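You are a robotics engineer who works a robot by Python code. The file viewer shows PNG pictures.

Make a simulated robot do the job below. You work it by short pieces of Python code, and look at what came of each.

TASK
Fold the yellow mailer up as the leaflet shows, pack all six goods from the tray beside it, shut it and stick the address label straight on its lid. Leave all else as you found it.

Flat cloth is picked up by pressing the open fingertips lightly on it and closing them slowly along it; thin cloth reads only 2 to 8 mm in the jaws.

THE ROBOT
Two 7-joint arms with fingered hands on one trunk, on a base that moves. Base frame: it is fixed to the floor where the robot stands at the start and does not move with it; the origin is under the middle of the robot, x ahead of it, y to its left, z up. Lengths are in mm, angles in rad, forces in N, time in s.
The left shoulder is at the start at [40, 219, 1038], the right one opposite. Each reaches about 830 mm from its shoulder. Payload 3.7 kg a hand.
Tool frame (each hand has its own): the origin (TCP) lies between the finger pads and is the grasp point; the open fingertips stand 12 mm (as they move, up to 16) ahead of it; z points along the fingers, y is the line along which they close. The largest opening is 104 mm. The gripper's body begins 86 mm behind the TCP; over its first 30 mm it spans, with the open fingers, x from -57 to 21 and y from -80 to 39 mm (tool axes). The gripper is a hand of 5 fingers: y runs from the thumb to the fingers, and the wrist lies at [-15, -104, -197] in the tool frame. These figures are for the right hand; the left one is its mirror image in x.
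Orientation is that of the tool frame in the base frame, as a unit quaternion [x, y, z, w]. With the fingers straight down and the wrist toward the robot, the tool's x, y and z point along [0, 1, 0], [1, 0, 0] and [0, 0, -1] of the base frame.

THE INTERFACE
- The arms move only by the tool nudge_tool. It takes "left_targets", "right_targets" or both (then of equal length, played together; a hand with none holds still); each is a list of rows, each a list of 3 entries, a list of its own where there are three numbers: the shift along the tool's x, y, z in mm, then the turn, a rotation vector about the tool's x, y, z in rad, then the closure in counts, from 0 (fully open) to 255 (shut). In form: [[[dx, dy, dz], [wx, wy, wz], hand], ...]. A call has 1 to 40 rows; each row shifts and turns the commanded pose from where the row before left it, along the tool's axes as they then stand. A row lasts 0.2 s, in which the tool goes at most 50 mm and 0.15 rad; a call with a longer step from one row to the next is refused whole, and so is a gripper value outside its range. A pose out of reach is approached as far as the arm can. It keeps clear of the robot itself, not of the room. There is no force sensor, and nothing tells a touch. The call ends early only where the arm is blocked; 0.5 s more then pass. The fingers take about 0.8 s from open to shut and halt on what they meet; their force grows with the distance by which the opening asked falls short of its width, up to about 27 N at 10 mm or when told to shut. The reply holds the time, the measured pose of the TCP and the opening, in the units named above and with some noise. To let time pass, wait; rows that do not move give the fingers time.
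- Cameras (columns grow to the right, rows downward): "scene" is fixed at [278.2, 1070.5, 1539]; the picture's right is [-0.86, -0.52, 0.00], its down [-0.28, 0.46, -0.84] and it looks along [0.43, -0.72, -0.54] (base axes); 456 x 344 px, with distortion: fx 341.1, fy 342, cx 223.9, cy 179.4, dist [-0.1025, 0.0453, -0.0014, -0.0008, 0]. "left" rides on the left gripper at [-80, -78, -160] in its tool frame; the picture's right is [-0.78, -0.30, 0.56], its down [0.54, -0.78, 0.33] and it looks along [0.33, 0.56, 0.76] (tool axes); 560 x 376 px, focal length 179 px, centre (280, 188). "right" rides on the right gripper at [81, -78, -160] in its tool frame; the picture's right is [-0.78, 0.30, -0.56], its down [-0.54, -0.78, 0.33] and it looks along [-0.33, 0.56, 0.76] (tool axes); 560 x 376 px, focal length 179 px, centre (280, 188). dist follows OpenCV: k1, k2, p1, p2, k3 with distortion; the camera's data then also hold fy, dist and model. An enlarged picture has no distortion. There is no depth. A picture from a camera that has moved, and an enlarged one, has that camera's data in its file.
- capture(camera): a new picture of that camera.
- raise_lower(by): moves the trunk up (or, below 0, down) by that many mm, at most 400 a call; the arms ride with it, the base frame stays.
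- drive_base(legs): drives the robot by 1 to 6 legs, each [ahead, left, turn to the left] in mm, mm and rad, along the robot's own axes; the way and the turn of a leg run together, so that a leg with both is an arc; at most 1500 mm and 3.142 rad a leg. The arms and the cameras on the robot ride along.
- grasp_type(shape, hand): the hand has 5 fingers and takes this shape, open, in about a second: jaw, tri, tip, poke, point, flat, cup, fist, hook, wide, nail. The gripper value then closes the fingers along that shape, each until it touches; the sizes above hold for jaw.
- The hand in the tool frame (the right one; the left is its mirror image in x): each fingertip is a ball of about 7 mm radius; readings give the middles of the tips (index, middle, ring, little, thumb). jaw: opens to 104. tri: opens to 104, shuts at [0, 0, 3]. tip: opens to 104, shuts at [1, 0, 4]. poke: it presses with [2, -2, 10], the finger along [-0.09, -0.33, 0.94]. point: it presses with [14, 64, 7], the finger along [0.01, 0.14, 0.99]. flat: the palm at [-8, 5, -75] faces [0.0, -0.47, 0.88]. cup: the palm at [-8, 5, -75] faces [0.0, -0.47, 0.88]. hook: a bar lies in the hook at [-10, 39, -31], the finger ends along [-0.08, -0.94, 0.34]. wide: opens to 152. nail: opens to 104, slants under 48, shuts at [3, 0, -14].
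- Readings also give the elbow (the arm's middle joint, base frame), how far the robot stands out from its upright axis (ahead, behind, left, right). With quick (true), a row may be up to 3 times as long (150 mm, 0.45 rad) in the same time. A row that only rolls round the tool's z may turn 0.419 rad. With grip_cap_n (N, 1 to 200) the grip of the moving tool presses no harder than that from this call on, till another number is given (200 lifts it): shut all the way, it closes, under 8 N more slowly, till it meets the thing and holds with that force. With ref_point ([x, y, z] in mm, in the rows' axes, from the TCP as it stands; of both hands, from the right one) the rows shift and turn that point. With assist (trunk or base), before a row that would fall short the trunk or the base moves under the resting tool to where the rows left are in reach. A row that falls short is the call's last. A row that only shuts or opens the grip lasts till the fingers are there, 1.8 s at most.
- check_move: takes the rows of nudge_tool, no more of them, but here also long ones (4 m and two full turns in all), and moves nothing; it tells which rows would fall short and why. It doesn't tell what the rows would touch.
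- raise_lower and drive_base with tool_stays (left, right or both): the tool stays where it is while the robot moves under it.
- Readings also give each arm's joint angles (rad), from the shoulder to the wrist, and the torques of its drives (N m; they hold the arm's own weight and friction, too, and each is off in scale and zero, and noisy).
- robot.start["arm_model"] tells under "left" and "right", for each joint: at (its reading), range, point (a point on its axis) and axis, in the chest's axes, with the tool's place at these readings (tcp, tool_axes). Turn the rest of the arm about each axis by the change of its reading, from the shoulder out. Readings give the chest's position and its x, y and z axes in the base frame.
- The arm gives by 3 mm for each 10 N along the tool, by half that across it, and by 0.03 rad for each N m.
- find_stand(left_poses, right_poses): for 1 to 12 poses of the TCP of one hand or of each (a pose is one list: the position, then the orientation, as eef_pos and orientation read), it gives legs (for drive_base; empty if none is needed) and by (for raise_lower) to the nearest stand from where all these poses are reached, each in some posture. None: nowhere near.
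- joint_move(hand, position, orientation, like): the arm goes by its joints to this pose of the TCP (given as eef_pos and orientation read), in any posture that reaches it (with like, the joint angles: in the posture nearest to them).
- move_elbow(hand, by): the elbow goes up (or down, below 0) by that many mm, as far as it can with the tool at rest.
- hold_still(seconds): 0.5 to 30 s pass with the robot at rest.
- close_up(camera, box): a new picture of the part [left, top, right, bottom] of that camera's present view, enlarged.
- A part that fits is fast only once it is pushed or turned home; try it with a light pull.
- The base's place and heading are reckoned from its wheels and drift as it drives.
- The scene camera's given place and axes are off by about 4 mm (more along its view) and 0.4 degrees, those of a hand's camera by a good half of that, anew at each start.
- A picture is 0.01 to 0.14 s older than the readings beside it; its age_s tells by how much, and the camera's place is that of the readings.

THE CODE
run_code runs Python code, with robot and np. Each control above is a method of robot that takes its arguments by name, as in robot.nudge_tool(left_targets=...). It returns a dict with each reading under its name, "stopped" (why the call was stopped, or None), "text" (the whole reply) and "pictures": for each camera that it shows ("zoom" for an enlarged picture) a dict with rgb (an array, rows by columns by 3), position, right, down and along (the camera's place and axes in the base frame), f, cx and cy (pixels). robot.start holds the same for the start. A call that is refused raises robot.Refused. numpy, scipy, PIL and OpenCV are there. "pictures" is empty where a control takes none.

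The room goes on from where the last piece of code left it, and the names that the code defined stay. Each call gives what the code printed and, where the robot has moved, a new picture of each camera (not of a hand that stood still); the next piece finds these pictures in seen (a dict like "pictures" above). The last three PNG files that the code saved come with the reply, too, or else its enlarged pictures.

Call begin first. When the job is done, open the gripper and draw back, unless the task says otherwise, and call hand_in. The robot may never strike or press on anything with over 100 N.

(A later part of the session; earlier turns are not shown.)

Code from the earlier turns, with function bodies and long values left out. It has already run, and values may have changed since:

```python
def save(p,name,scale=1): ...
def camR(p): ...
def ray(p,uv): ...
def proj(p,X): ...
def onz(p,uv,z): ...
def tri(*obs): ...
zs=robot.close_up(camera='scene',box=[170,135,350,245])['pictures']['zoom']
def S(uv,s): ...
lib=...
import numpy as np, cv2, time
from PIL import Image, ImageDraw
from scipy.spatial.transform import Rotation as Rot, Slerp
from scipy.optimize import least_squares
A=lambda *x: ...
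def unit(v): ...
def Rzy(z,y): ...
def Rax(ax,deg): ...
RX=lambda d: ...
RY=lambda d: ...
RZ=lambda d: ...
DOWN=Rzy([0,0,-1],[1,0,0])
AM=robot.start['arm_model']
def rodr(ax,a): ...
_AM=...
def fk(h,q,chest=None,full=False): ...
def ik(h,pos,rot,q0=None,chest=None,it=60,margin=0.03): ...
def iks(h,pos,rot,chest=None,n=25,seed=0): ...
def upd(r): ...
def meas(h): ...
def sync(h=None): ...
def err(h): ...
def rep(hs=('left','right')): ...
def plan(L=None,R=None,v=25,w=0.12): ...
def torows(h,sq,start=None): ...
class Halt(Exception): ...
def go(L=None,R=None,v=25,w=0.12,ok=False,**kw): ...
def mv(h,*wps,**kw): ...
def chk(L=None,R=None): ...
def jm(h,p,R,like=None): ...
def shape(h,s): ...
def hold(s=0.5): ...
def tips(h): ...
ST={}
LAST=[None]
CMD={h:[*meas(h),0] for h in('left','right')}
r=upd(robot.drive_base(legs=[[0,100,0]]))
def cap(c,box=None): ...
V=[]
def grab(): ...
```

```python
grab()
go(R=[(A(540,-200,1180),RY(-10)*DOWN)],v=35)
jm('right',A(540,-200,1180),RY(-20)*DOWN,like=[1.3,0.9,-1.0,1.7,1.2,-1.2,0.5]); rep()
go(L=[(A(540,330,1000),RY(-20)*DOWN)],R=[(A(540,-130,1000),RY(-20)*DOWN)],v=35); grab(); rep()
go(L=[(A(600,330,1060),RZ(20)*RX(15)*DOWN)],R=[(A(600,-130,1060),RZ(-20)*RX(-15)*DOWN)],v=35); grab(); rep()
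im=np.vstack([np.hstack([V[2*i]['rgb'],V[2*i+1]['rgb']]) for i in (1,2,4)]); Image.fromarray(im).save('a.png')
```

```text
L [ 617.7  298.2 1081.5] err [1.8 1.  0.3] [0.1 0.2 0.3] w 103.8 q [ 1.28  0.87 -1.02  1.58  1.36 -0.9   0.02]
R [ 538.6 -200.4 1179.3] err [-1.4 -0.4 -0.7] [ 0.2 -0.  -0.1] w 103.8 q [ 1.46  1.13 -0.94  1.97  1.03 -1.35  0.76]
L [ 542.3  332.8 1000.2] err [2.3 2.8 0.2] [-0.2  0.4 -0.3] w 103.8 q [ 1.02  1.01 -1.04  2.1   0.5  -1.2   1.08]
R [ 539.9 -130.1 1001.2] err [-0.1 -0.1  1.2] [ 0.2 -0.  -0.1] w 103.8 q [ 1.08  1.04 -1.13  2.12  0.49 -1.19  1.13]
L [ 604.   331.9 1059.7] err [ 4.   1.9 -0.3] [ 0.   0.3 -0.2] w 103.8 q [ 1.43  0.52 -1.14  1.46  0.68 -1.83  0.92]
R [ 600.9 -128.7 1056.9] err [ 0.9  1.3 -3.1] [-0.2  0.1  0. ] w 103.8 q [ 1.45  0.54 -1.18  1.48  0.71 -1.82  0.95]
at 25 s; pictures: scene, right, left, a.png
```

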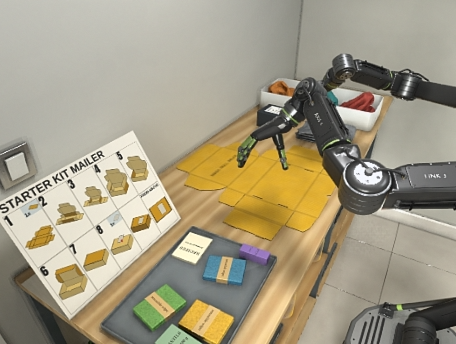

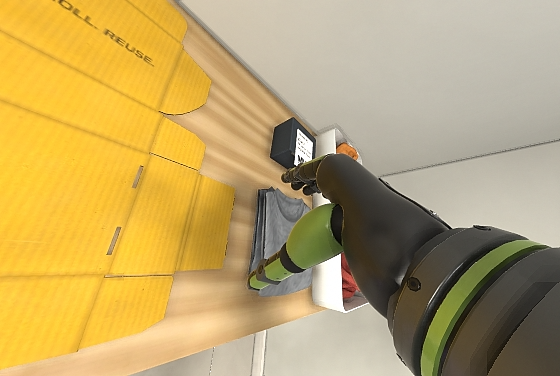

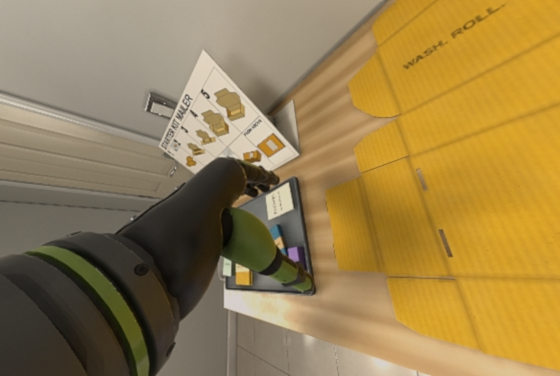

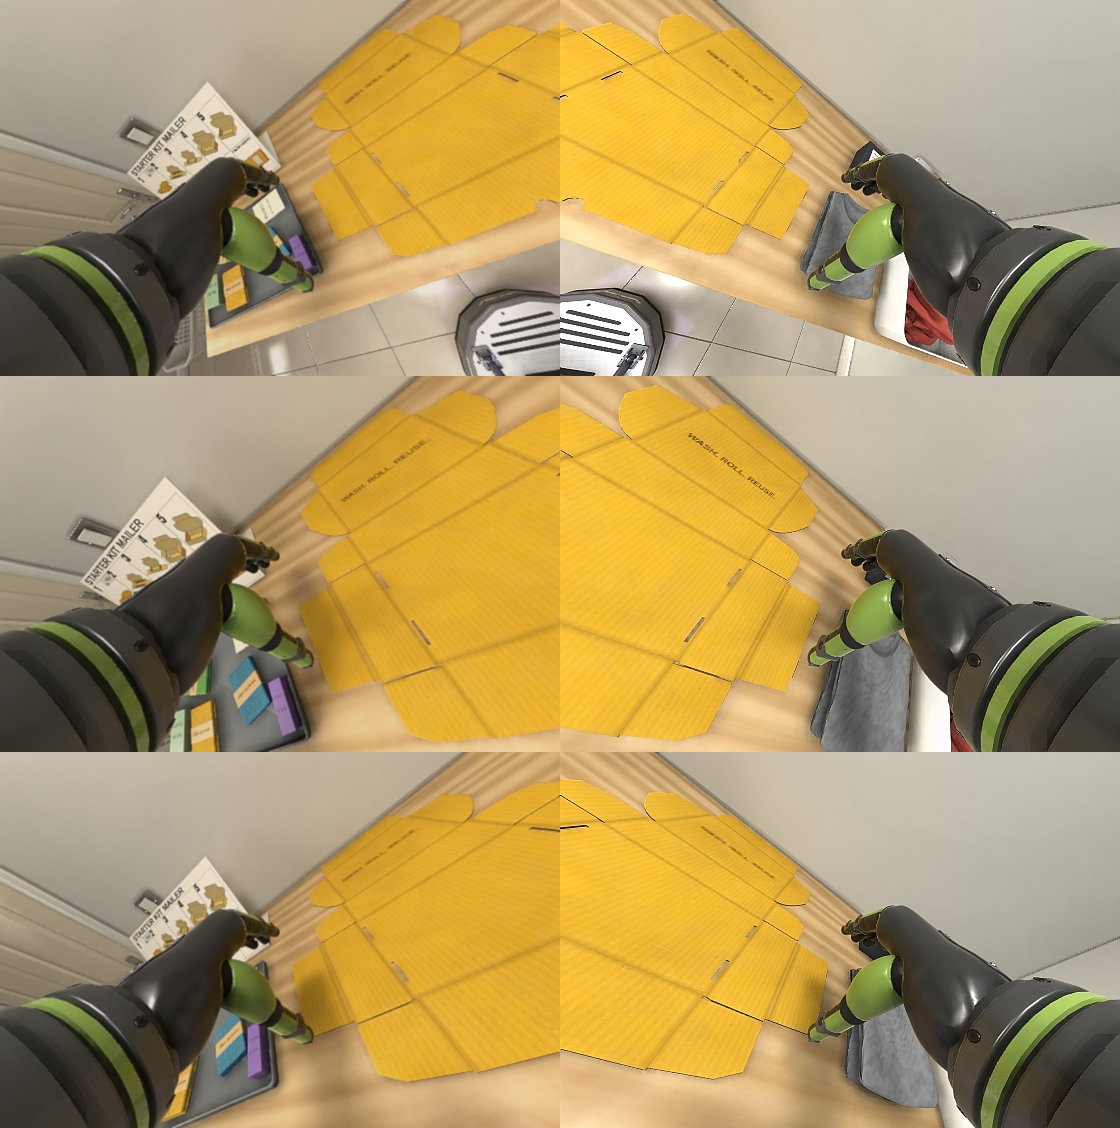

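```python
def ortho(p,z,xr=(380,1020),yr=(-240,440),s=1.5):
    xs=xr[1]-(np.arange(int((xr[1]-xr[0])*s))+.5)/s; ys=yr[1]-(np.arange(int((yr[1]-yr[0])*s))+.5)/s
    X,Y=np.meshgrid(xs,ys,indexing='ij'); uv=proj(p,np.stack([X,Y,np.full_like(X,z)],-1)).astype(np.float32)
    return cv2.remap(p['rgb'],uv[...,0],uv[...,1],cv2.INTER_CUBIC)
def grid(im,xr,yr,s,step=50):
    I=Image.fromarray(im); d=ImageDraw.Draw(I,'RGBA')
    for x in range(int(np.ceil(xr[0]/step)*step),int(xr[1]),step):
        v=(xr[1]-x)*s; d.line([(0,v),(I.width,v)],fill=(0,0,255,60)); d.text((2,v),str(x),fill=(0,0,160,255))
    for y in range(int(np.ceil(yr[0]/step)*step),int(yr[1]),step):
        u=(yr[1]-y)*s; d.line([(u,0),(u,I.height)],fill=(0,0,255,60)); d.text((u+2,2),str(y),fill=(0,0,160,255))
    return I
xr,yr=(380,1020),(-240,440)
ims=[ortho(V[i],861,s=.7) for i in range(12)]
Image.fromarray(np.vstack([np.hstack(ims[i*4:i*4+4]) for i in range(3)])).save('a.png')
grid(ortho(zs,861,s=1.6),xr,yr,1.6).save('b.png')
r=robot.capture(camera='left'); print(r.keys(), r['text'])
```

```text
dict_keys(['stopped', 'text', 'taken', 'pictures']) taken
at 25 s; pictures: a.png, b.png
```

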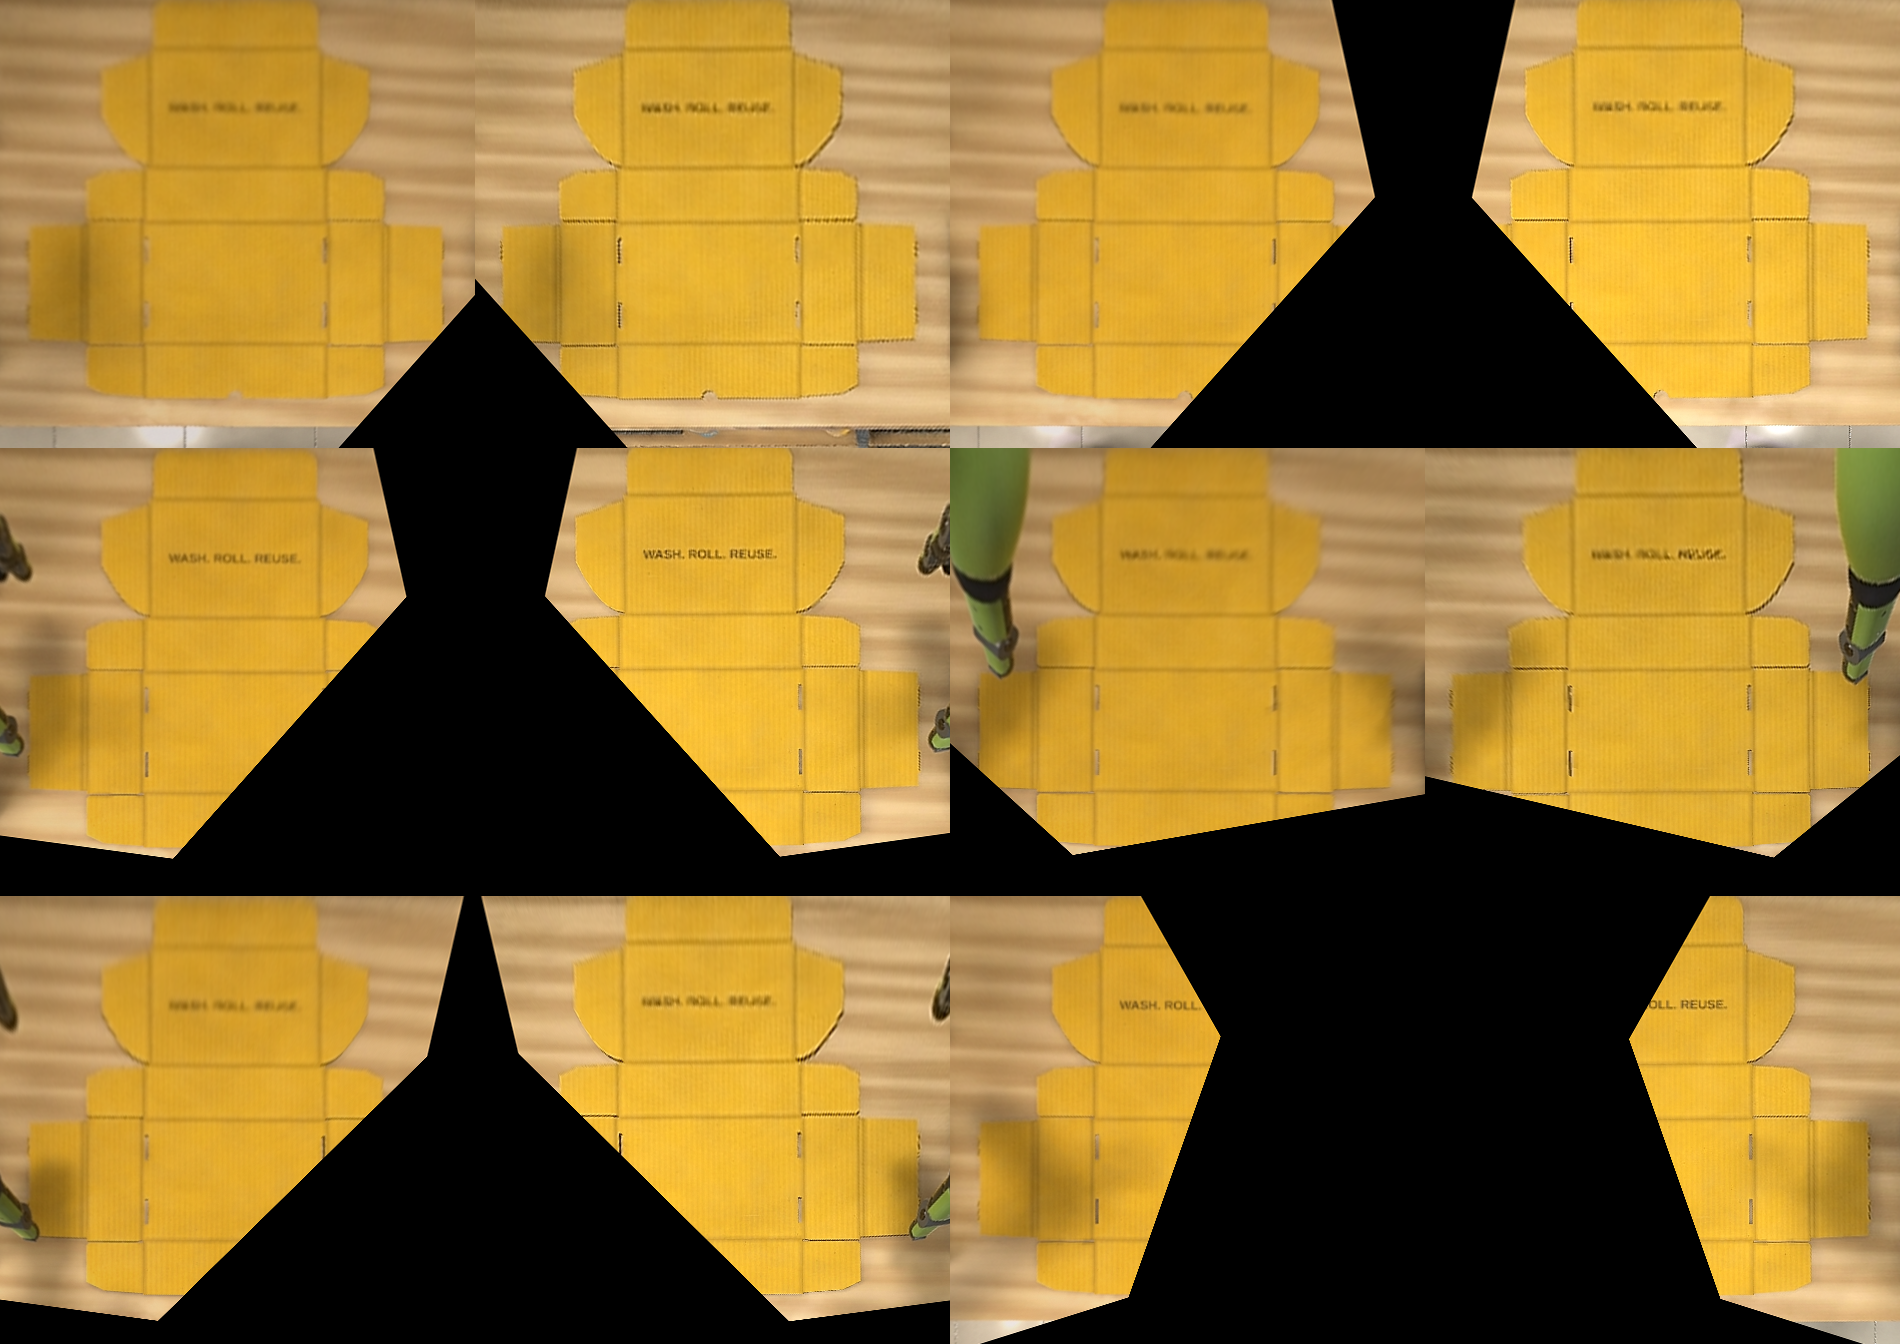

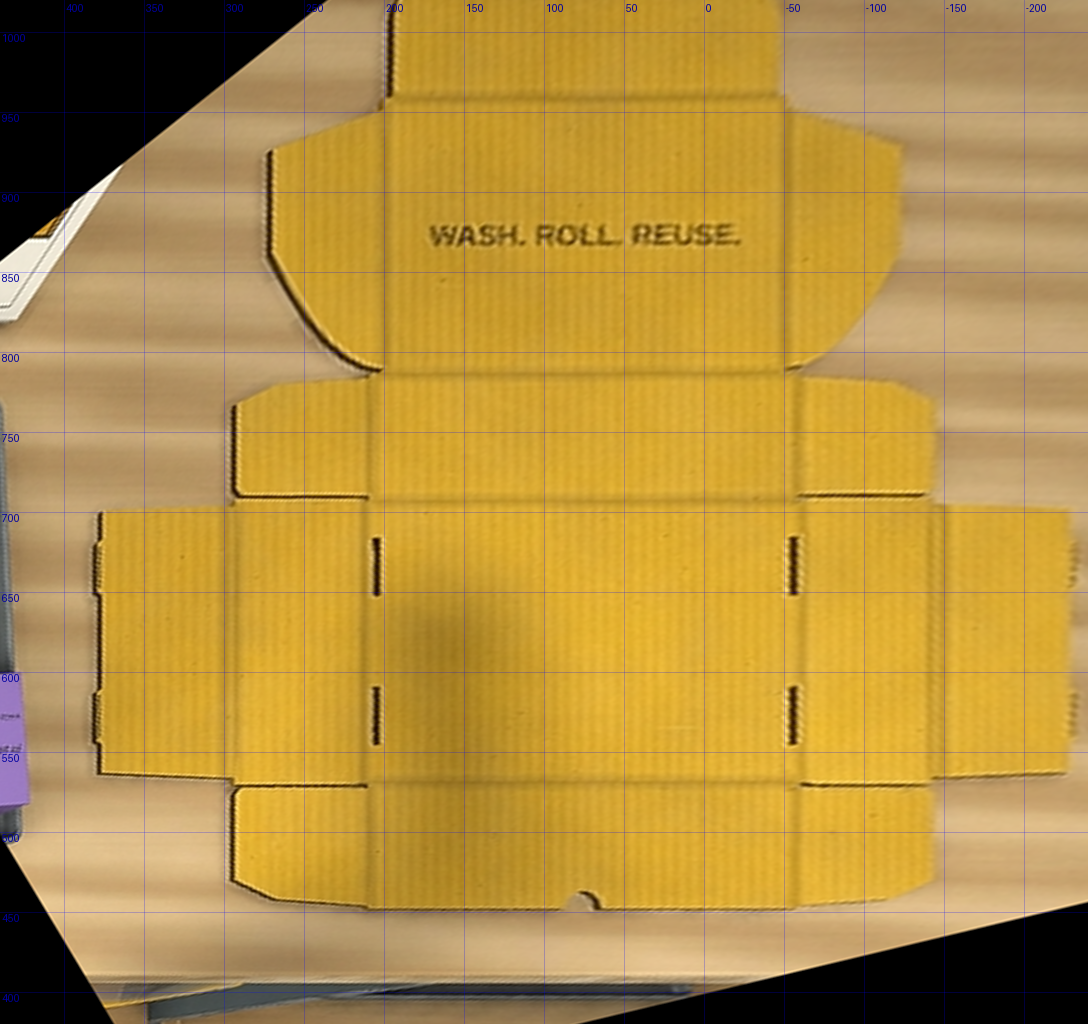

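```python
s=2.0; xr,yr=(380,1060),(-240,440)
def feat(im):
    f=im.astype(np.float32); g=f[...,1]*1.0+(f[...,0]-f[...,2])*0.7
    return cv2.GaussianBlur(g,(0,0),2.0)-cv2.GaussianBlur(g,(0,0),14)
ref=feat(ortho(V[1],861,xr,yr,s))
LM=[(x,y) for x,y in [(527,231),(527,-31),(703,231),(703,-31),(565,226),(565,-27),(660,226),(660,-27),(455,102),(460,305),(460,-105),(532,392),(532,-192),(694,392),(694,-192),(780,231),(780,-29),(920,290),(920,-88),(950,222),(950,-20),(867,185),(867,100),(867,20),(765,312),(765,-112),(527,312),(527,-112),(703,312),(703,-112)]]
views=V+[dict(zs,cam='scene')]
obs=[]
for vi,p in enumerate(views):
    o=ortho(p,861,xr,yr,s); F=feat(o); valid=o.sum(-1)>0
    off=(5,-26) if p['cam']=='scene' else (0,0)
    for li,(x,y) in enumerate(LM):
        r0,c0=int((xr[1]-x)*s),int((yr[1]-y)*s); hw=36; sr=24
        r1,c1=int((xr[1]-x-off[0])*s),int((yr[1]-y-off[1])*s)
        if min(r1,c1)-hw-sr<0 or r1+hw+sr>F.shape[0] or c1+hw+sr>F.shape[1]: continue
        if not valid[r1-hw-sr:r1+hw+sr,c1-hw-sr:c1+hw+sr].all(): continue
        M=cv2.matchTemplate(F[r1-hw-sr:r1+hw+sr,c1-hw-sr:c1+hw+sr],ref[r0-hw:r0+hw,c0-hw:c0+hw],cv2.TM_CCOEFF_NORMED)
        _,mx,_,(a,b)=cv2.minMaxLoc(M)
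        if mx<0.7 or a in(0,2*sr) or b in(0,2*sr): continue
        X=A(x+off[0]-(b-sr)/s,y+off[1]-(a-sr)/s,861); obs.append((vi,li,proj(p,X[None])[0]))
print(len(obs),np.bincount([o[0] for o in obs]))
def corr(p,c):
    q=dict(p); Rm=Rot.from_matrix(camR(p).T); q['position']=A(p['position'])+Rm.apply(c[:3])
    M=(Rm*Rot.from_rotvec(np.radians(c[3:6]))).as_matrix().T; q['right'],q['down'],q['along']=M; return q
ci={'left':0,'right':1,'scene':2}; nv=len(views); nl=len(LM)
def res(x):
    C=x[:18].reshape(3,6); D=x[18:18+6*nv].reshape(nv,6); Lm=x[18+6*nv:-1].reshape(nl,2); z=x[-1]
    ps=[corr(p,C[ci[p['cam']]]+D[i]) for i,p in enumerate(views)]; out=[]
    for i,p in enumerate(ps):
        oo=[o for o in obs if o[0]==i]
        if oo: out.append(((proj(p,np.c_[Lm[[o[1] for o in oo]],np.full(len(oo),z)])-np.array([o[2] for o in oo]))/(0.4 if i<nv-1 else 0.8)).ravel())
    out+= [(C/np.array([[2]*3+[.25]*3]*2+[[6]*3+[.6]*3])).ravel(),(D/A([.9]*3+[.12]*3)).ravel(),((Lm-A(LM))/20).ravel()]
    return np.concatenate(out)
x0=np.r_[np.zeros(18+6*nv),np.ravel(LM),861]
sol=least_squares(res,x0,loss='soft_l1'); x=sol.x
print(x[:18].reshape(3,6),x[-1],np.sqrt(np.mean(sol.fun**2))); print((x[18+6*nv:-1].reshape(nl,2)-A(LM)).mean(0))
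CAL={k:x[:18].reshape(3,6)[i] for k,i in ci.items()}; CAL['scene']=CAL['scene']+x[18+6*(nv-1):18+6*nv]
ZB=x[-1]
grid(ortho(corr(zs,CAL['scene']),ZB,xr,yr,1.6),xr,yr,1.6).save('b.png')
```

```text
246 [24 27 20 22 16 16 22 21 17 18 12 13 18]
[[-0.115 -0.998 -0.377 -0.055  0.062 -0.146]
 [-1.503  0.939 -0.196 -0.118  0.133  0.17 ]
 [-3.238  4.687 -0.192 -0.375 -0.168  0.017]] 862.3750643362717 0.3774961612707186
[-0.716 -3.744]
at 25 s; pictures: b.png
```

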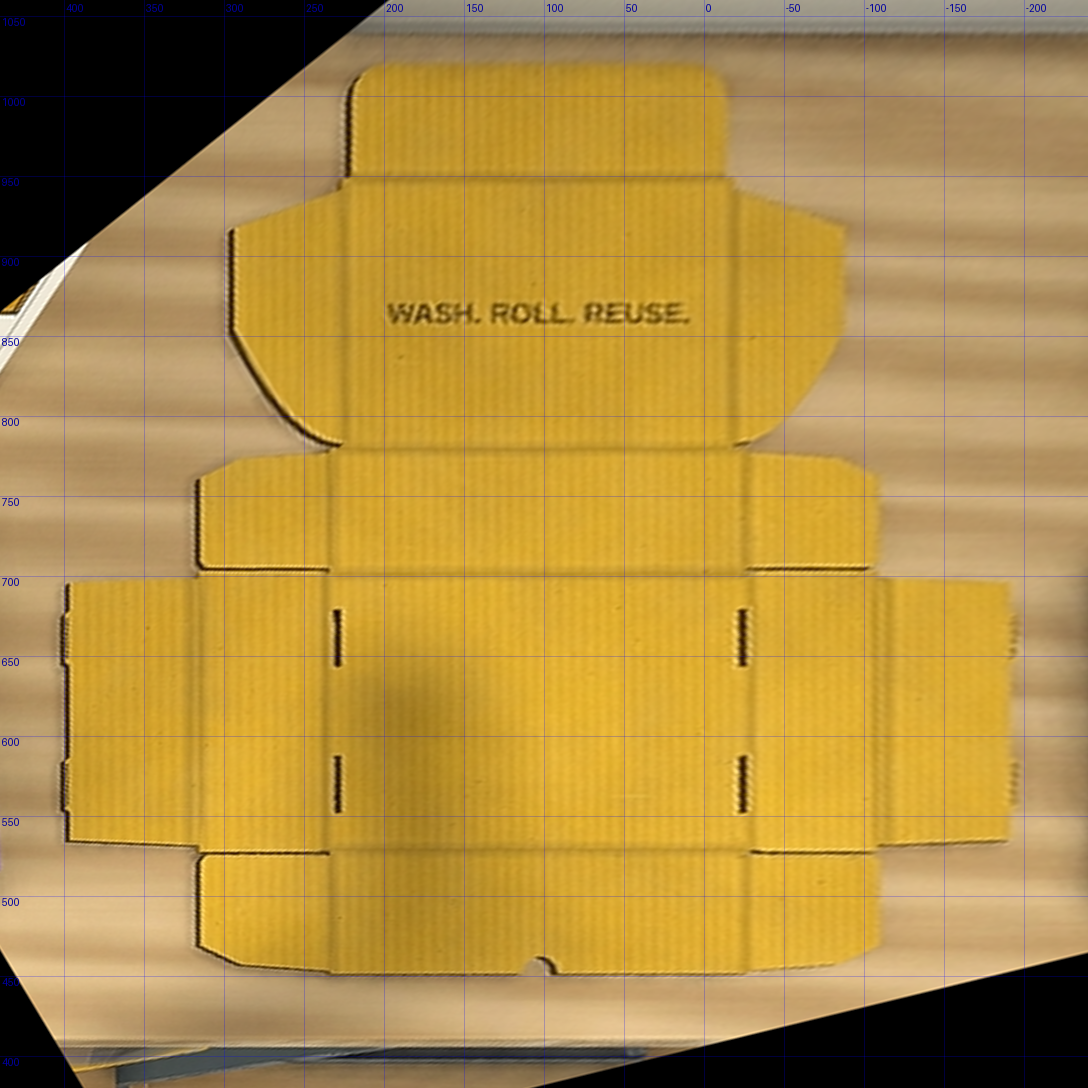

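```python
def cap(c,box=None):
    r=robot.capture(camera=c) if box is None else robot.close_up(camera=c,box=[int(b) for b in box])
    p=dict(r['pictures'][c if box is None else 'zoom']); p['cam']=c
    return corr(p,CAL[c])
SZ={'scene':(456,344),'left':(560,376),'right':(560,376)}
def look(c,X,rad):
    p=cap(c); X=A(X); W,H=SZ[c]
    P=X+rad*np.vstack([camR(p)[:2],-camR(p)[:2]]); uv=proj(p,P); u,v=proj(p,X[None])[0]
    hh=max(abs(uv[:,1]-v).max(),H/12); hw=max(hh*W/H,W/12)
    hw=min(hw,W/2);hh=min(hh,H/2)
    u=np.clip(u,hw,W-hw); v=np.clip(v,hh,H-hh)
    return cap(c,[u-hw,v-hh,u+hw,v+hh])
go(R=[(A(600,-200,960),DOWN)],L=[(A(560,380,1080),DOWN)],v=35); hold()
a=look('right',(610,-170,862),70); save(a,'a.png',2)
b=look('right',(590,-60,862),80); save(b,'b.png',2)
xr2,yr2=(480,740),(-220,10)
b=cap('right',[0,60,330,376])
grid(ortho(b,ZB,xr2,yr2,4.5),xr2,yr2,4.5,10).save('c.png')
```

```text
at 28 s; pictures: scene, right, left, a.png, b.png, c.png
```

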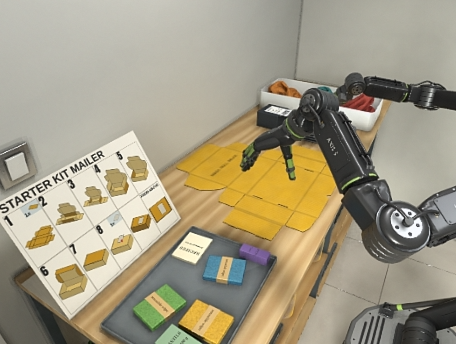

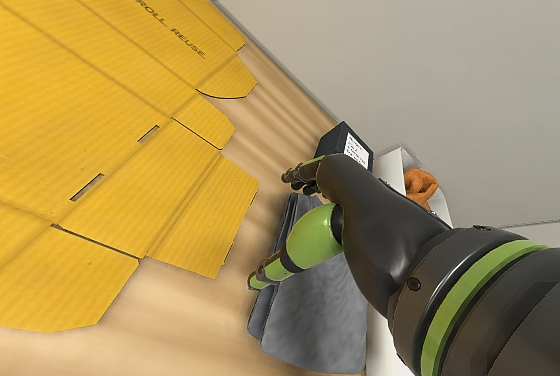

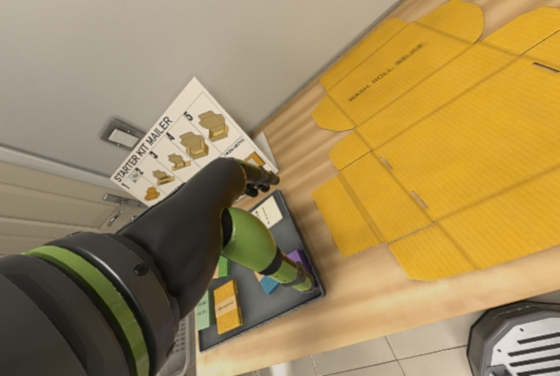

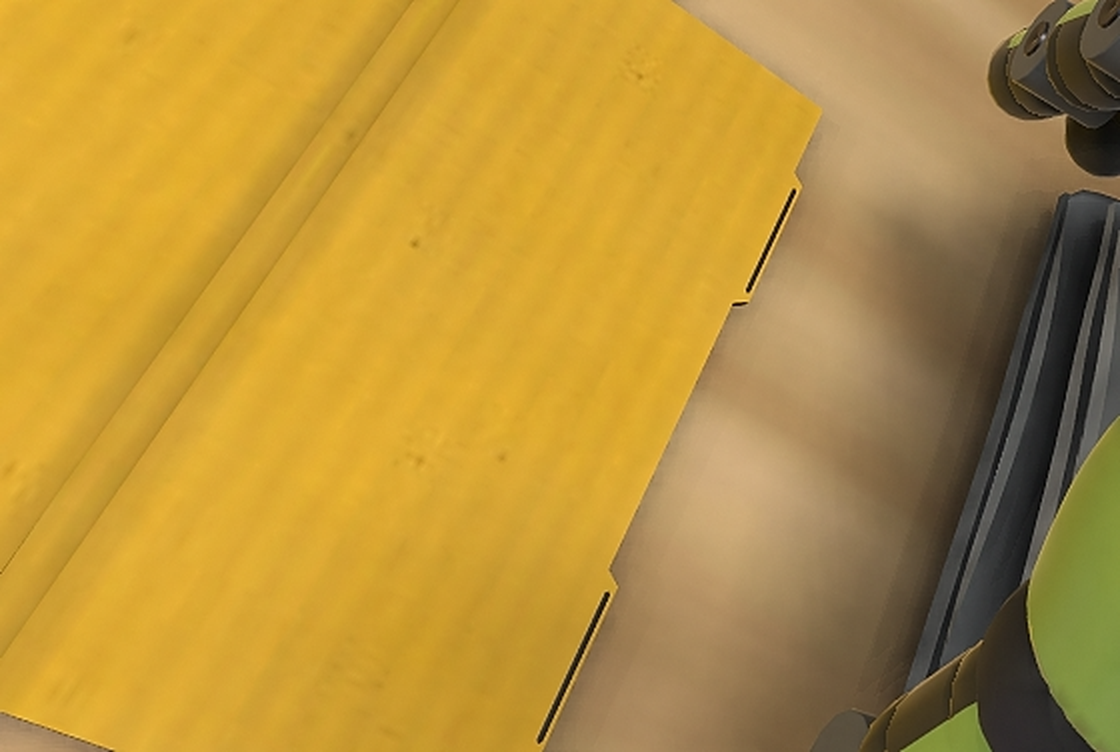

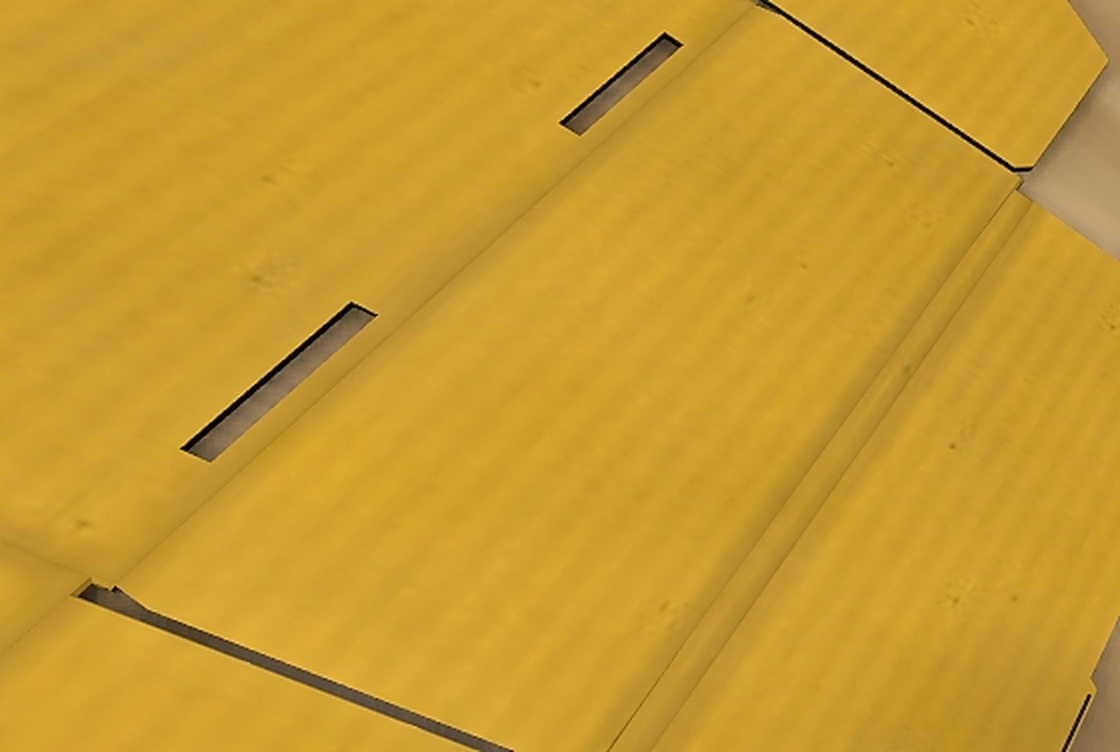

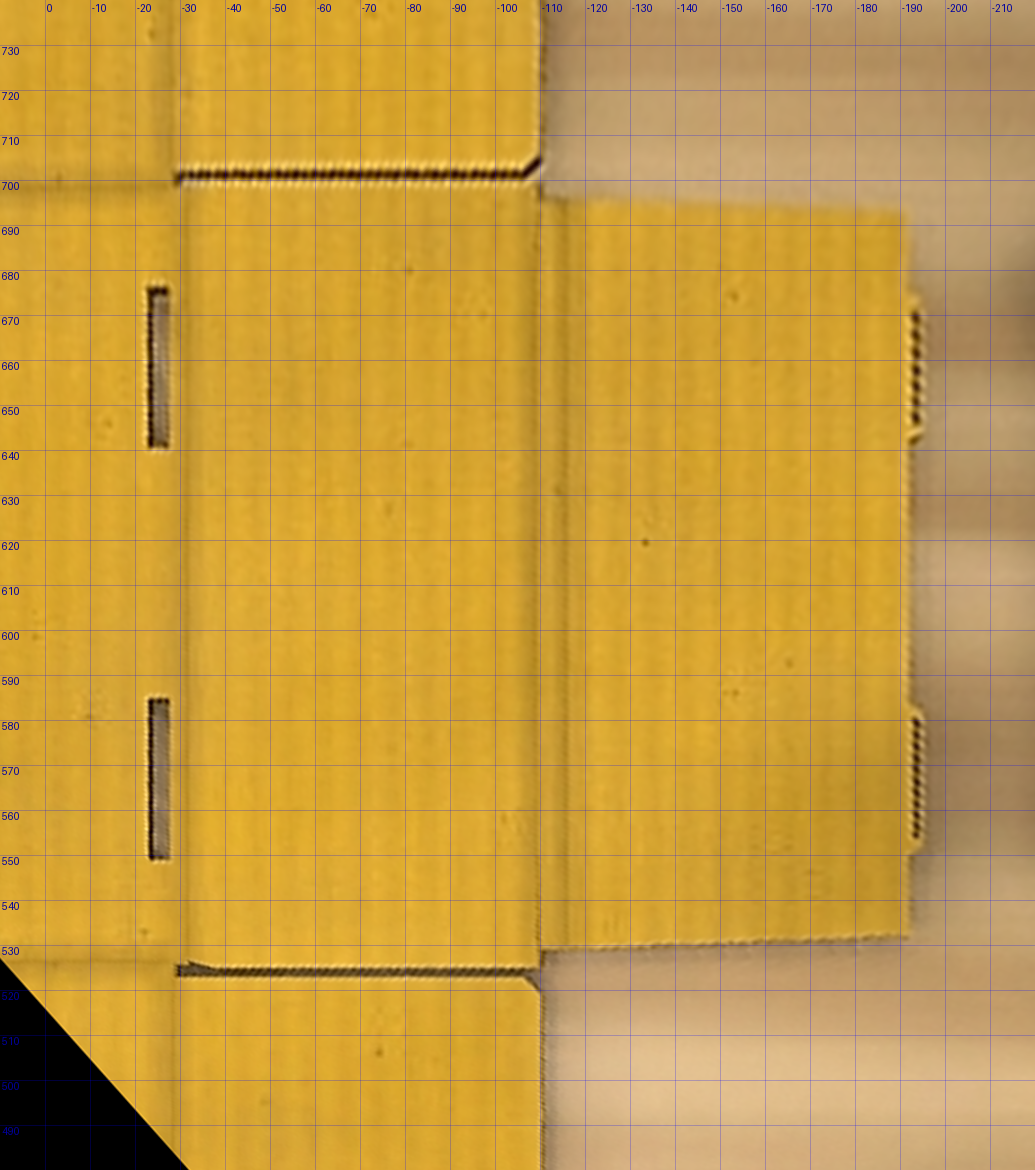

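```python
go(R=[(A(560,-150,1060),RX(25)*DOWN)],L=[(A(560,200,1060),DOWN)],v=35); hold(); rep()
HS={}
ims=[]
for sh,gs in (('jaw',(0,128,255)),('nail',(0,150,255)),('tip',(255,)),('poke',(0,)),('point',(0,)),('flat',(0,)),('hook',(0,)),('wide',(0,))):
    shape('left',sh)
    for g in gs:
        if g: mv('left',(None,None,g))
        hold(0.6)
        p=look('right',meas('left')[0]+A(0,0,50),120); HS[sh,g]=(p,meas('left'),ST['left_fingertips'],ST['left_width'])
        print(sh,g,ST['left_width'],ST['left_fingertips'])
        I=Image.fromarray(p['rgb']); d=ImageDraw.Draw(I); d.text((5,5),f'{sh} {g}',fill=(255,0,0))
        for u,v in proj(p,tips('left')): d.ellipse([u-2,v-2,u+2,v+2],outline=(255,0,0))
        ims.append(np.array(I))
Image.fromarray(np.vstack([np.hstack(ims[i*3:i*3+3]) for i in range(4)])).save('a.png')
```

```text
L [ 561.3  201.1 1058.6] err [ 1.3  1.1 -1.4] [ 0.2  0.4 -0.2] w 103.8 q [ 1.36  0.47 -1.04  1.7   0.84 -1.69  0.97]
R [ 560.1 -150.6 1060. ] err [ 0.1 -0.6  0. ] [ 0.1  0.1 -0.1] w 103.8 q [ 1.17  1.01 -0.86  1.69  1.35 -1.2   0.72]
jaw 0 103.8 [[-6.1, 57.7, 2.3], [11.1, 58.2, 4.7], [28.7, 60.1, -0.5], [43.1, 56.9, -18.8], [0.5, -59.0, 2.6]]
jaw 128 51.2 [[-6.6, 32.0, 4.1], [11.1, 33.0, 3.3], [27.9, 33.1, -0.7], [41.3, 35.6, -11.6], [0.2, -34.1, 2.5]]
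jaw 255 0.2 [[-5.6, -0.3, 2.0], [11.1, 4.9, 3.6], [28.2, 3.7, 0.7], [41.4, 6.1, -11.9], [3.5, 2.2, 0.1]]
nail 0 97.7 [[-0.7, 59.7, 2.2], [8.7, -4.0, -47.1], [25.3, -8.1, -53.6], [36.0, -8.8, -61.3], [-0.7, -60.7, 1.2]]
nail 150 42.4 [[-0.8, 29.1, -14.5], [9.2, -4.1, -47.3], [24.8, -7.2, -54.9], [35.4, -7.9, -61.9], [-0.7, -28.9, -14.6]]
nail 255 0.0 [[-4.4, 3.2, -13.6], [9.4, -2.7, -52.7], [25.0, -6.7, -60.5], [36.1, -7.6, -67.5], [-2.3, -5.7, -15.2]]
tip 255 0.0 [[-2.5, 4.3, 3.7], [9.2, -2.8, -50.4], [24.9, -6.5, -57.4], [35.9, -8.0, -63.5], [1.3, -4.3, 3.1]]
poke 0 0.0 [[-2.1, 0.7, 3.1], [9.0, -2.7, -46.7], [24.8, -6.5, -55.8], [37.5, -8.6, -60.7], [-5.7, -2.8, -41.0]]
point 0 0.0 [[-13.1, 58.4, 3.5], [9.3, -6.6, -57.5], [25.4, -10.0, -62.0], [36.7, -9.8, -66.8], [-17.9, 30.7, -27.1]]
flat 0 0.0 [[-10.8, 95.8, -22.0], [11.6, 106.7, -20.2], [33.0, 97.5, -24.1], [54.4, 76.2, -34.9], [-40.3, 57.1, -46.7]]
hook 0 39.9 [[-7.8, 32.6, -16.9], [10.2, 37.1, -9.1], [27.8, 30.8, -16.6], [47.1, 22.5, -30.5], [-48.5, 48.8, -41.9]]
wide 0 151.3 [[-6.7, 82.5, -14.4], [11.8, 82.9, -13.1], [28.3, 83.4, -17.0], [45.7, 77.9, -38.7], [0.1, -84.5, -14.8]]
at 59 s; pictures: scene, right, left, a.png
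```

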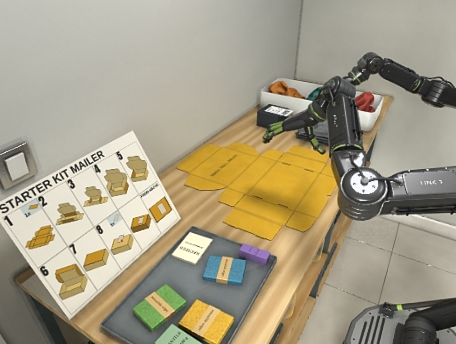

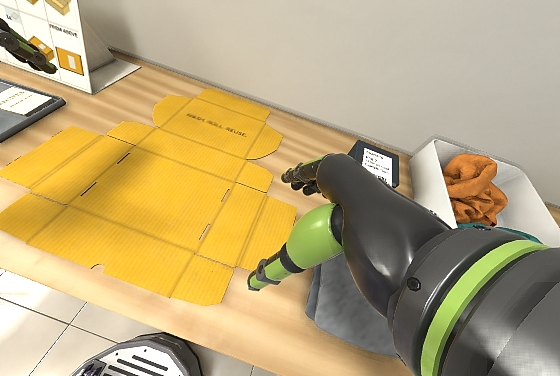

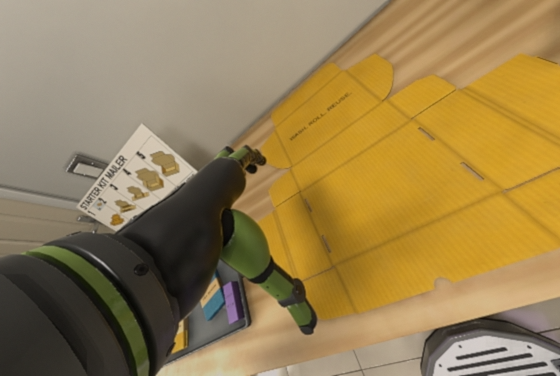

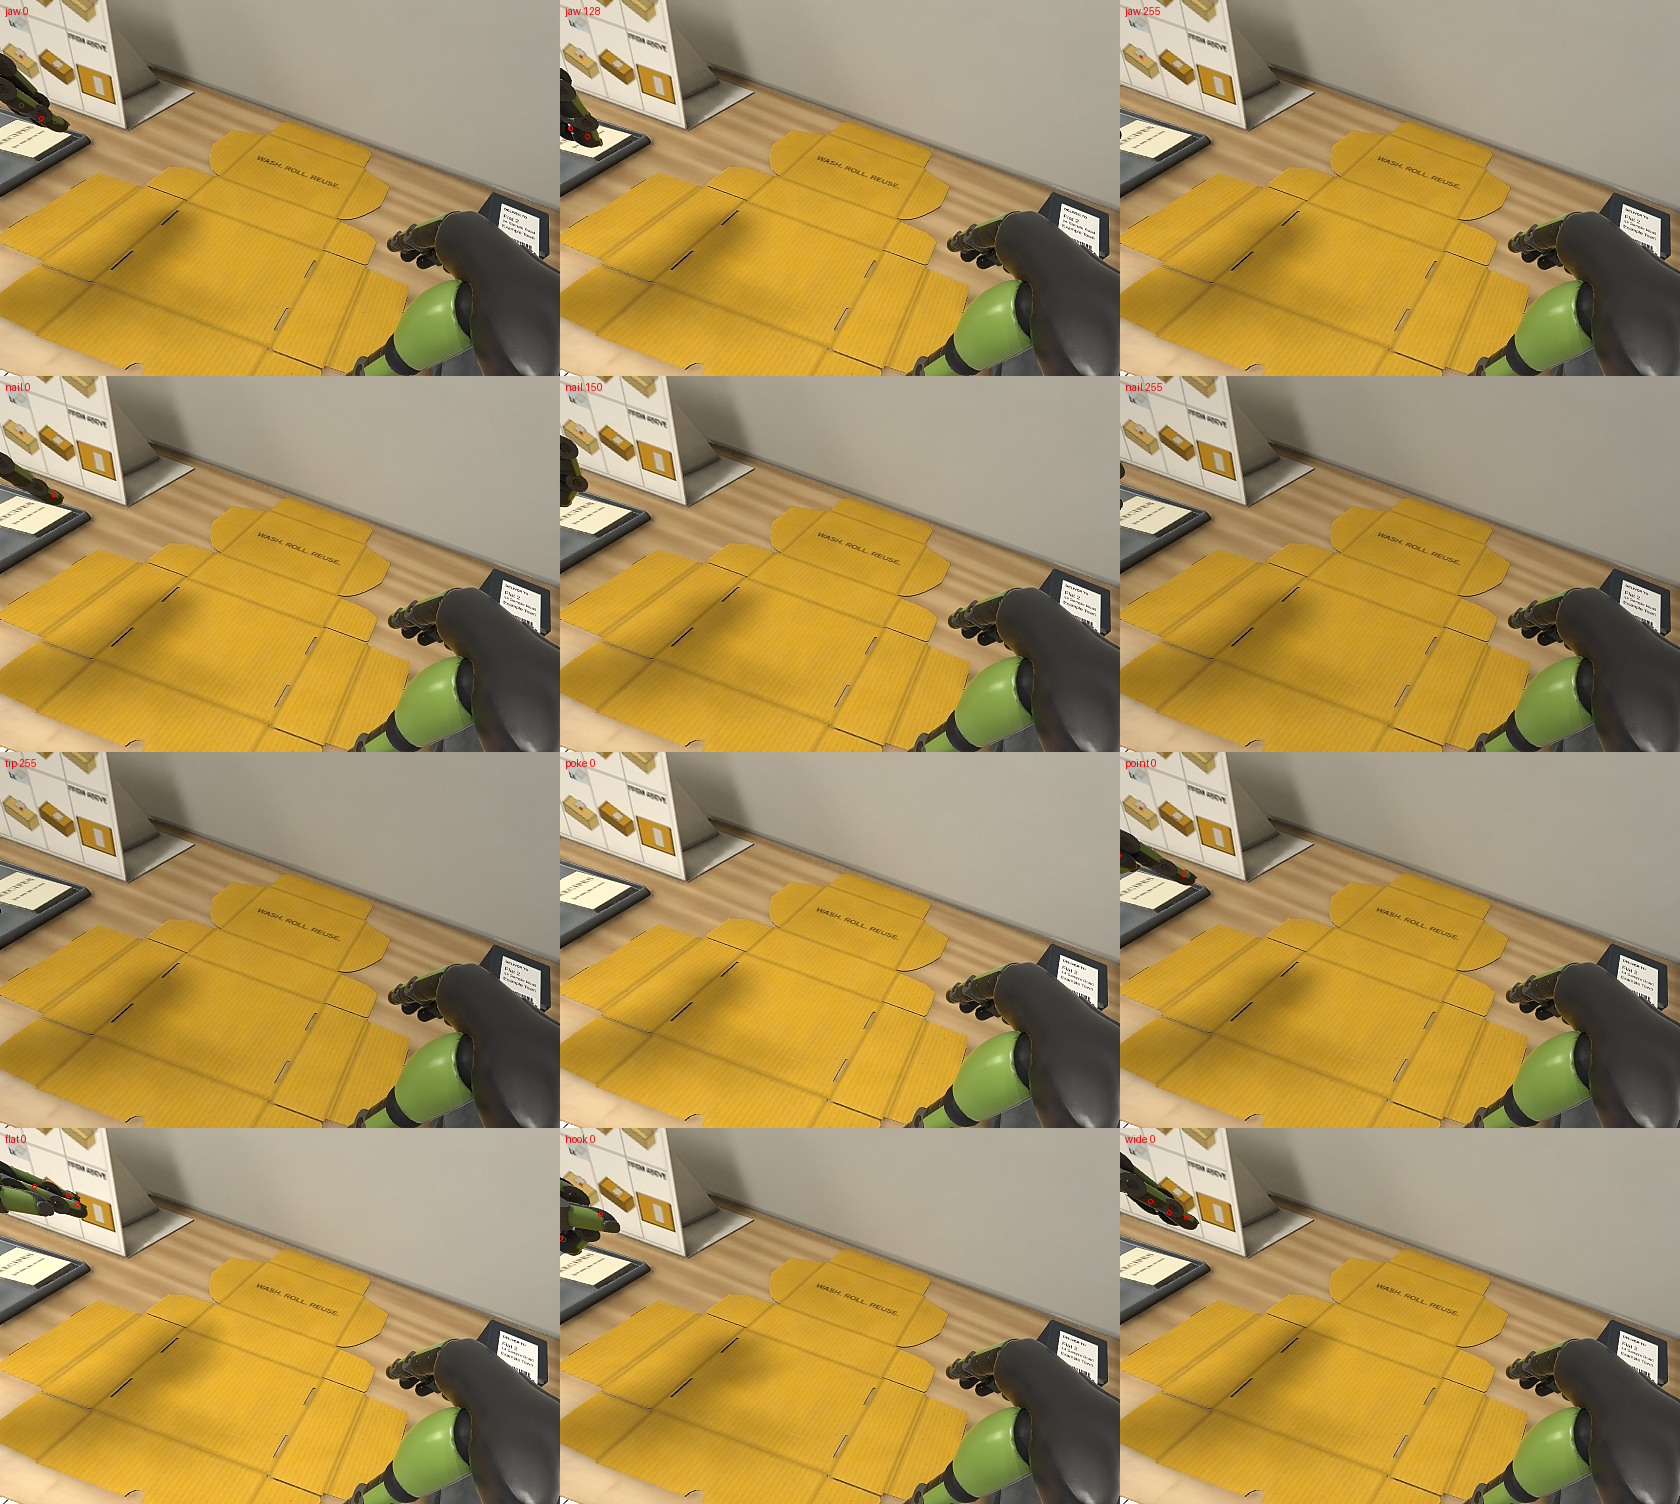

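```python
shape('left','jaw')
Rv=RZ(50)*RY(-25)*RX(20)*DOWN
print(Rv.apply([-0.33,0.56,0.76]), Rv.apply([81,-78,-160]))
go(R=[(A(680,-20,1020),Rv)],L=[(A(620,260,960),DOWN)],v=35); hold(); rep()
def sideview(p,c,ax_u,ax_v,ur,vr,s):
    us=ur[0]+(np.arange(int((ur[1]-ur[0])*s))+.5)/s; vs=vr[0]+(np.arange(int((vr[1]-vr[0])*s))+.5)/s
    U,W=np.meshgrid(us,vs); X=A(c)+U[...,None]*A(ax_u)+W[...,None]*A(ax_v); uv=proj(p,X).astype(np.float32)
    I=Image.fromarray(cv2.remap(p['rgb'],uv[...,0],uv[...,1],cv2.INTER_CUBIC)); d=ImageDraw.Draw(I,'RGBA')
    for u in range(int(np.ceil(ur[0]/20)*20),ur[1],20): d.line([((u-ur[0])*s,0),((u-ur[0])*s,I.height)],fill=(0,0,255,70)); d.text(((u-ur[0])*s+2,2),str(u),fill=(255,0,0,255))
    for v in range(int(np.ceil(vr[0]/20)*20),vr[1],20): d.line([(0,(v-vr[0])*s),(I.width,(v-vr[0])*s)],fill=(0,0,255,70)); d.text((2,(v-vr[0])*s),str(v),fill=(255,0,0,255))
    return I
ims=[]
for sh,gs in (('jaw',(0,255)),('nail',(150,)),('poke',(0,)),('point',(0,)),('flat',(0,))):
    shape('left',sh)
    for g in gs:
        if g: mv('left',(None,None,g))
        hold(0.6); P,R=meas('left')
        p=look('right',P+A(0,0,60),110)
        I=sideview(p,P+R.apply([-6,0,0]),R.apply([0,1,0]),R.apply([0,0,1]),(-130,130),(-200,30),2.2)
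        d=ImageDraw.Draw(I); d.text((50,25),f'{sh} {g}',fill=(255,0,0))
        ims.append(np.array(I))
Image.fromarray(np.vstack([np.hstack(ims[i*3:i*3+3]) for i in range(2)])).save('a.png')
```

```text
[ 0.589  0.624 -0.513] [-110.196  -98.047  128.408]
L [622.9 260.9 958.3] err [ 2.9  0.9 -1.7] [ 0.2  0.4 -0.2] w 102.6 q [ 1.19  0.54 -1.06  1.48  0.75 -1.37  0.79]
R [ 683.2  -20.7 1019.1] err [ 3.2 -0.7 -0.9] [-0.   0.   0.1] w 103.8 q [ 1.3   0.32 -0.7   0.53  1.81 -1.24 -0.92]
at 79 s; pictures: scene, right, left, a.png
```

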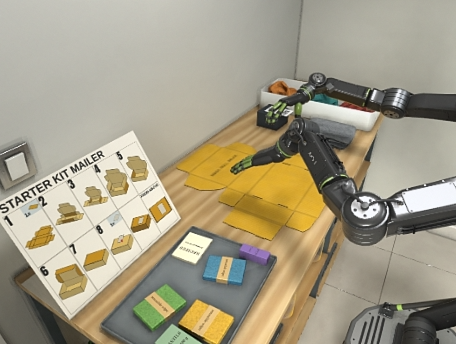

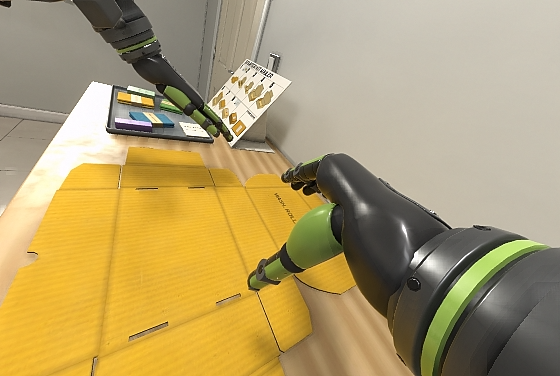

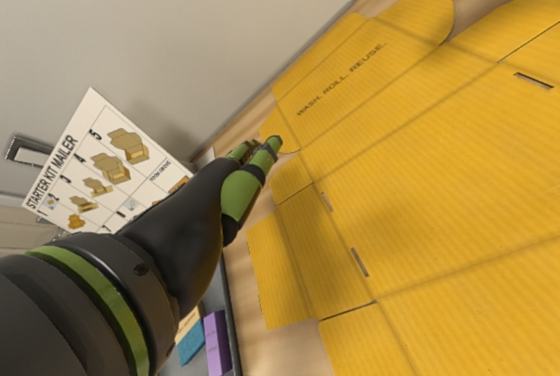

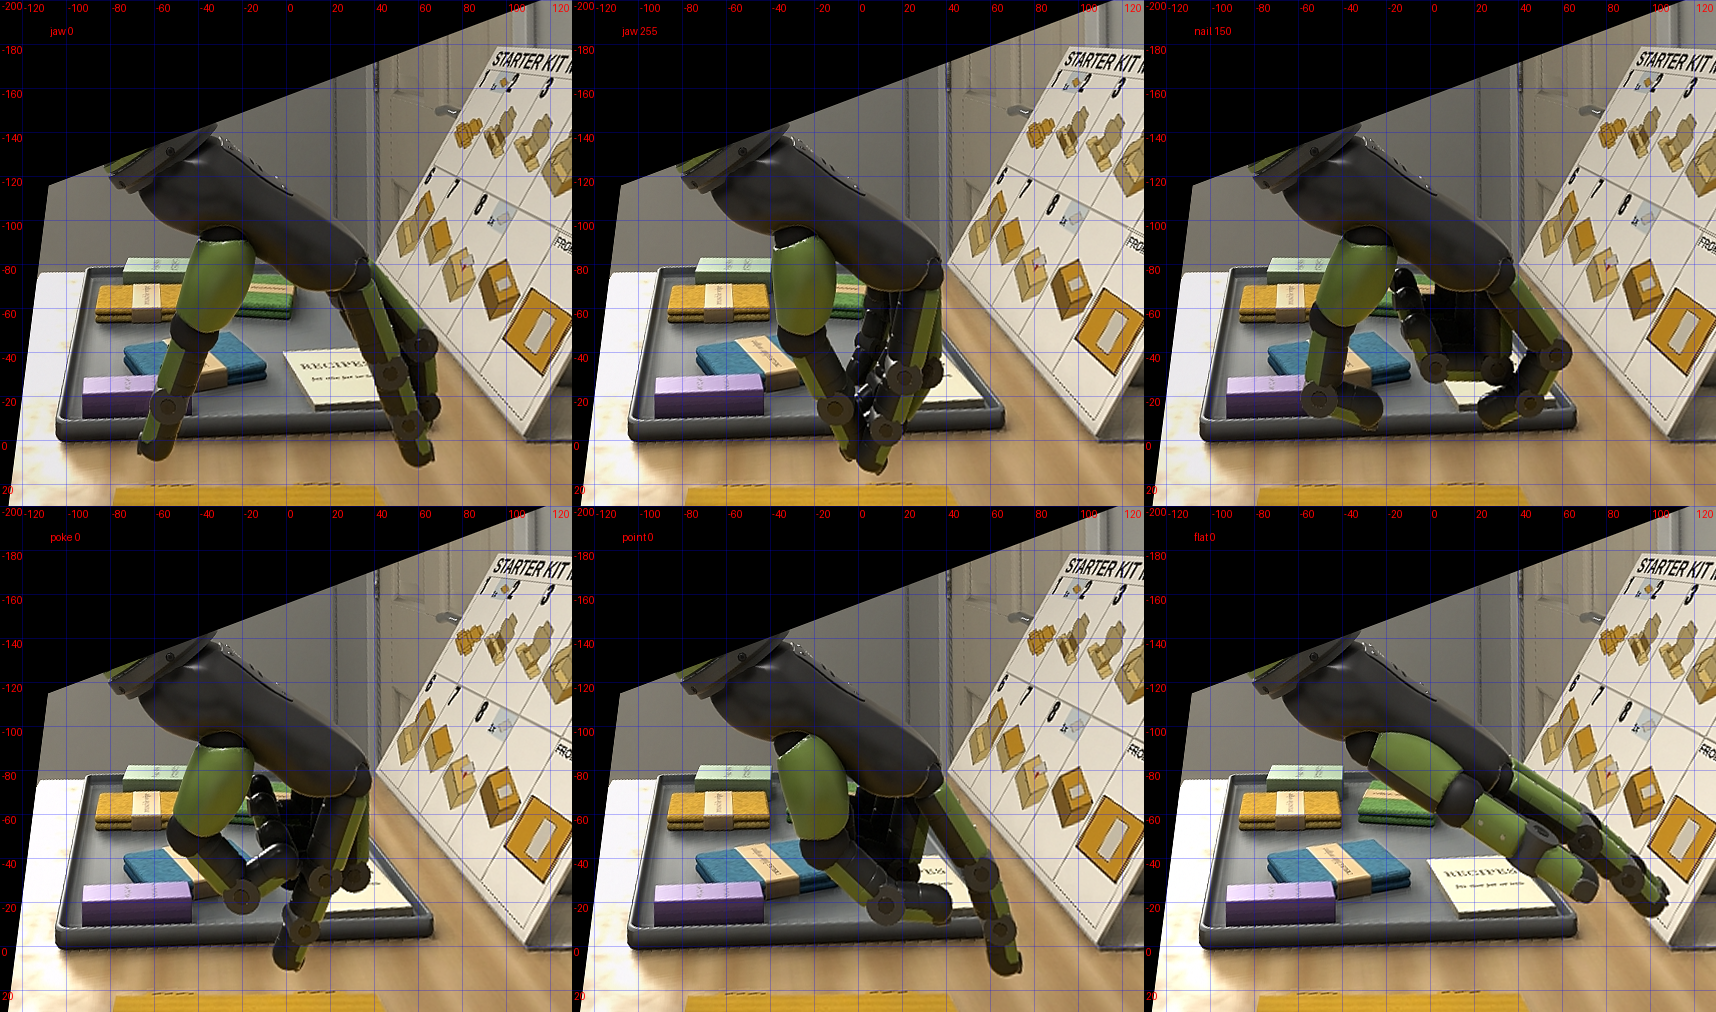

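```python
shape('left','nail'); mv('left',(None,None,140)); 
go(L=[(A(640,200,900),DOWN)],v=25); hold(); rep(); print(ST['left_fingertips'])
P,R=meas('left')
p=look('right',P+A(0,0,20),45)
sideview(p,P+R.apply([-1,0,0]),R.apply([0,1,0]),R.apply([0,0,1]),(-70,70),(-60,20),8).save('a.png')
save(look('scene',(610,395,862),90),'b.png',2.5)
save(look('scene',(830,290,862),90),'c.png',2.5)
```

```text
L [641.4 201.7 901.1] err [1.4 1.7 1.1] [ 0.2  0.4 -0.2] w 47.7 q [ 1.14  0.35 -1.14  1.28  0.63 -1.26  0.85]
R [ 682.7  -21.3 1018.3] err [ 2.7 -1.3 -1.7] [-0.   0.   0.1] w 103.8 q [ 1.29  0.32 -0.7   0.53  1.81 -1.24 -0.92]
[[-0.7, 31.6, -13.5], [9.0, -2.8, -47.6], [25.2, -6.8, -54.8], [36.9, -7.8, -62.0], [-0.8, -30.4, -14.1]]
at 83 s; pictures: scene, left, a.png, b.png, c.png
```

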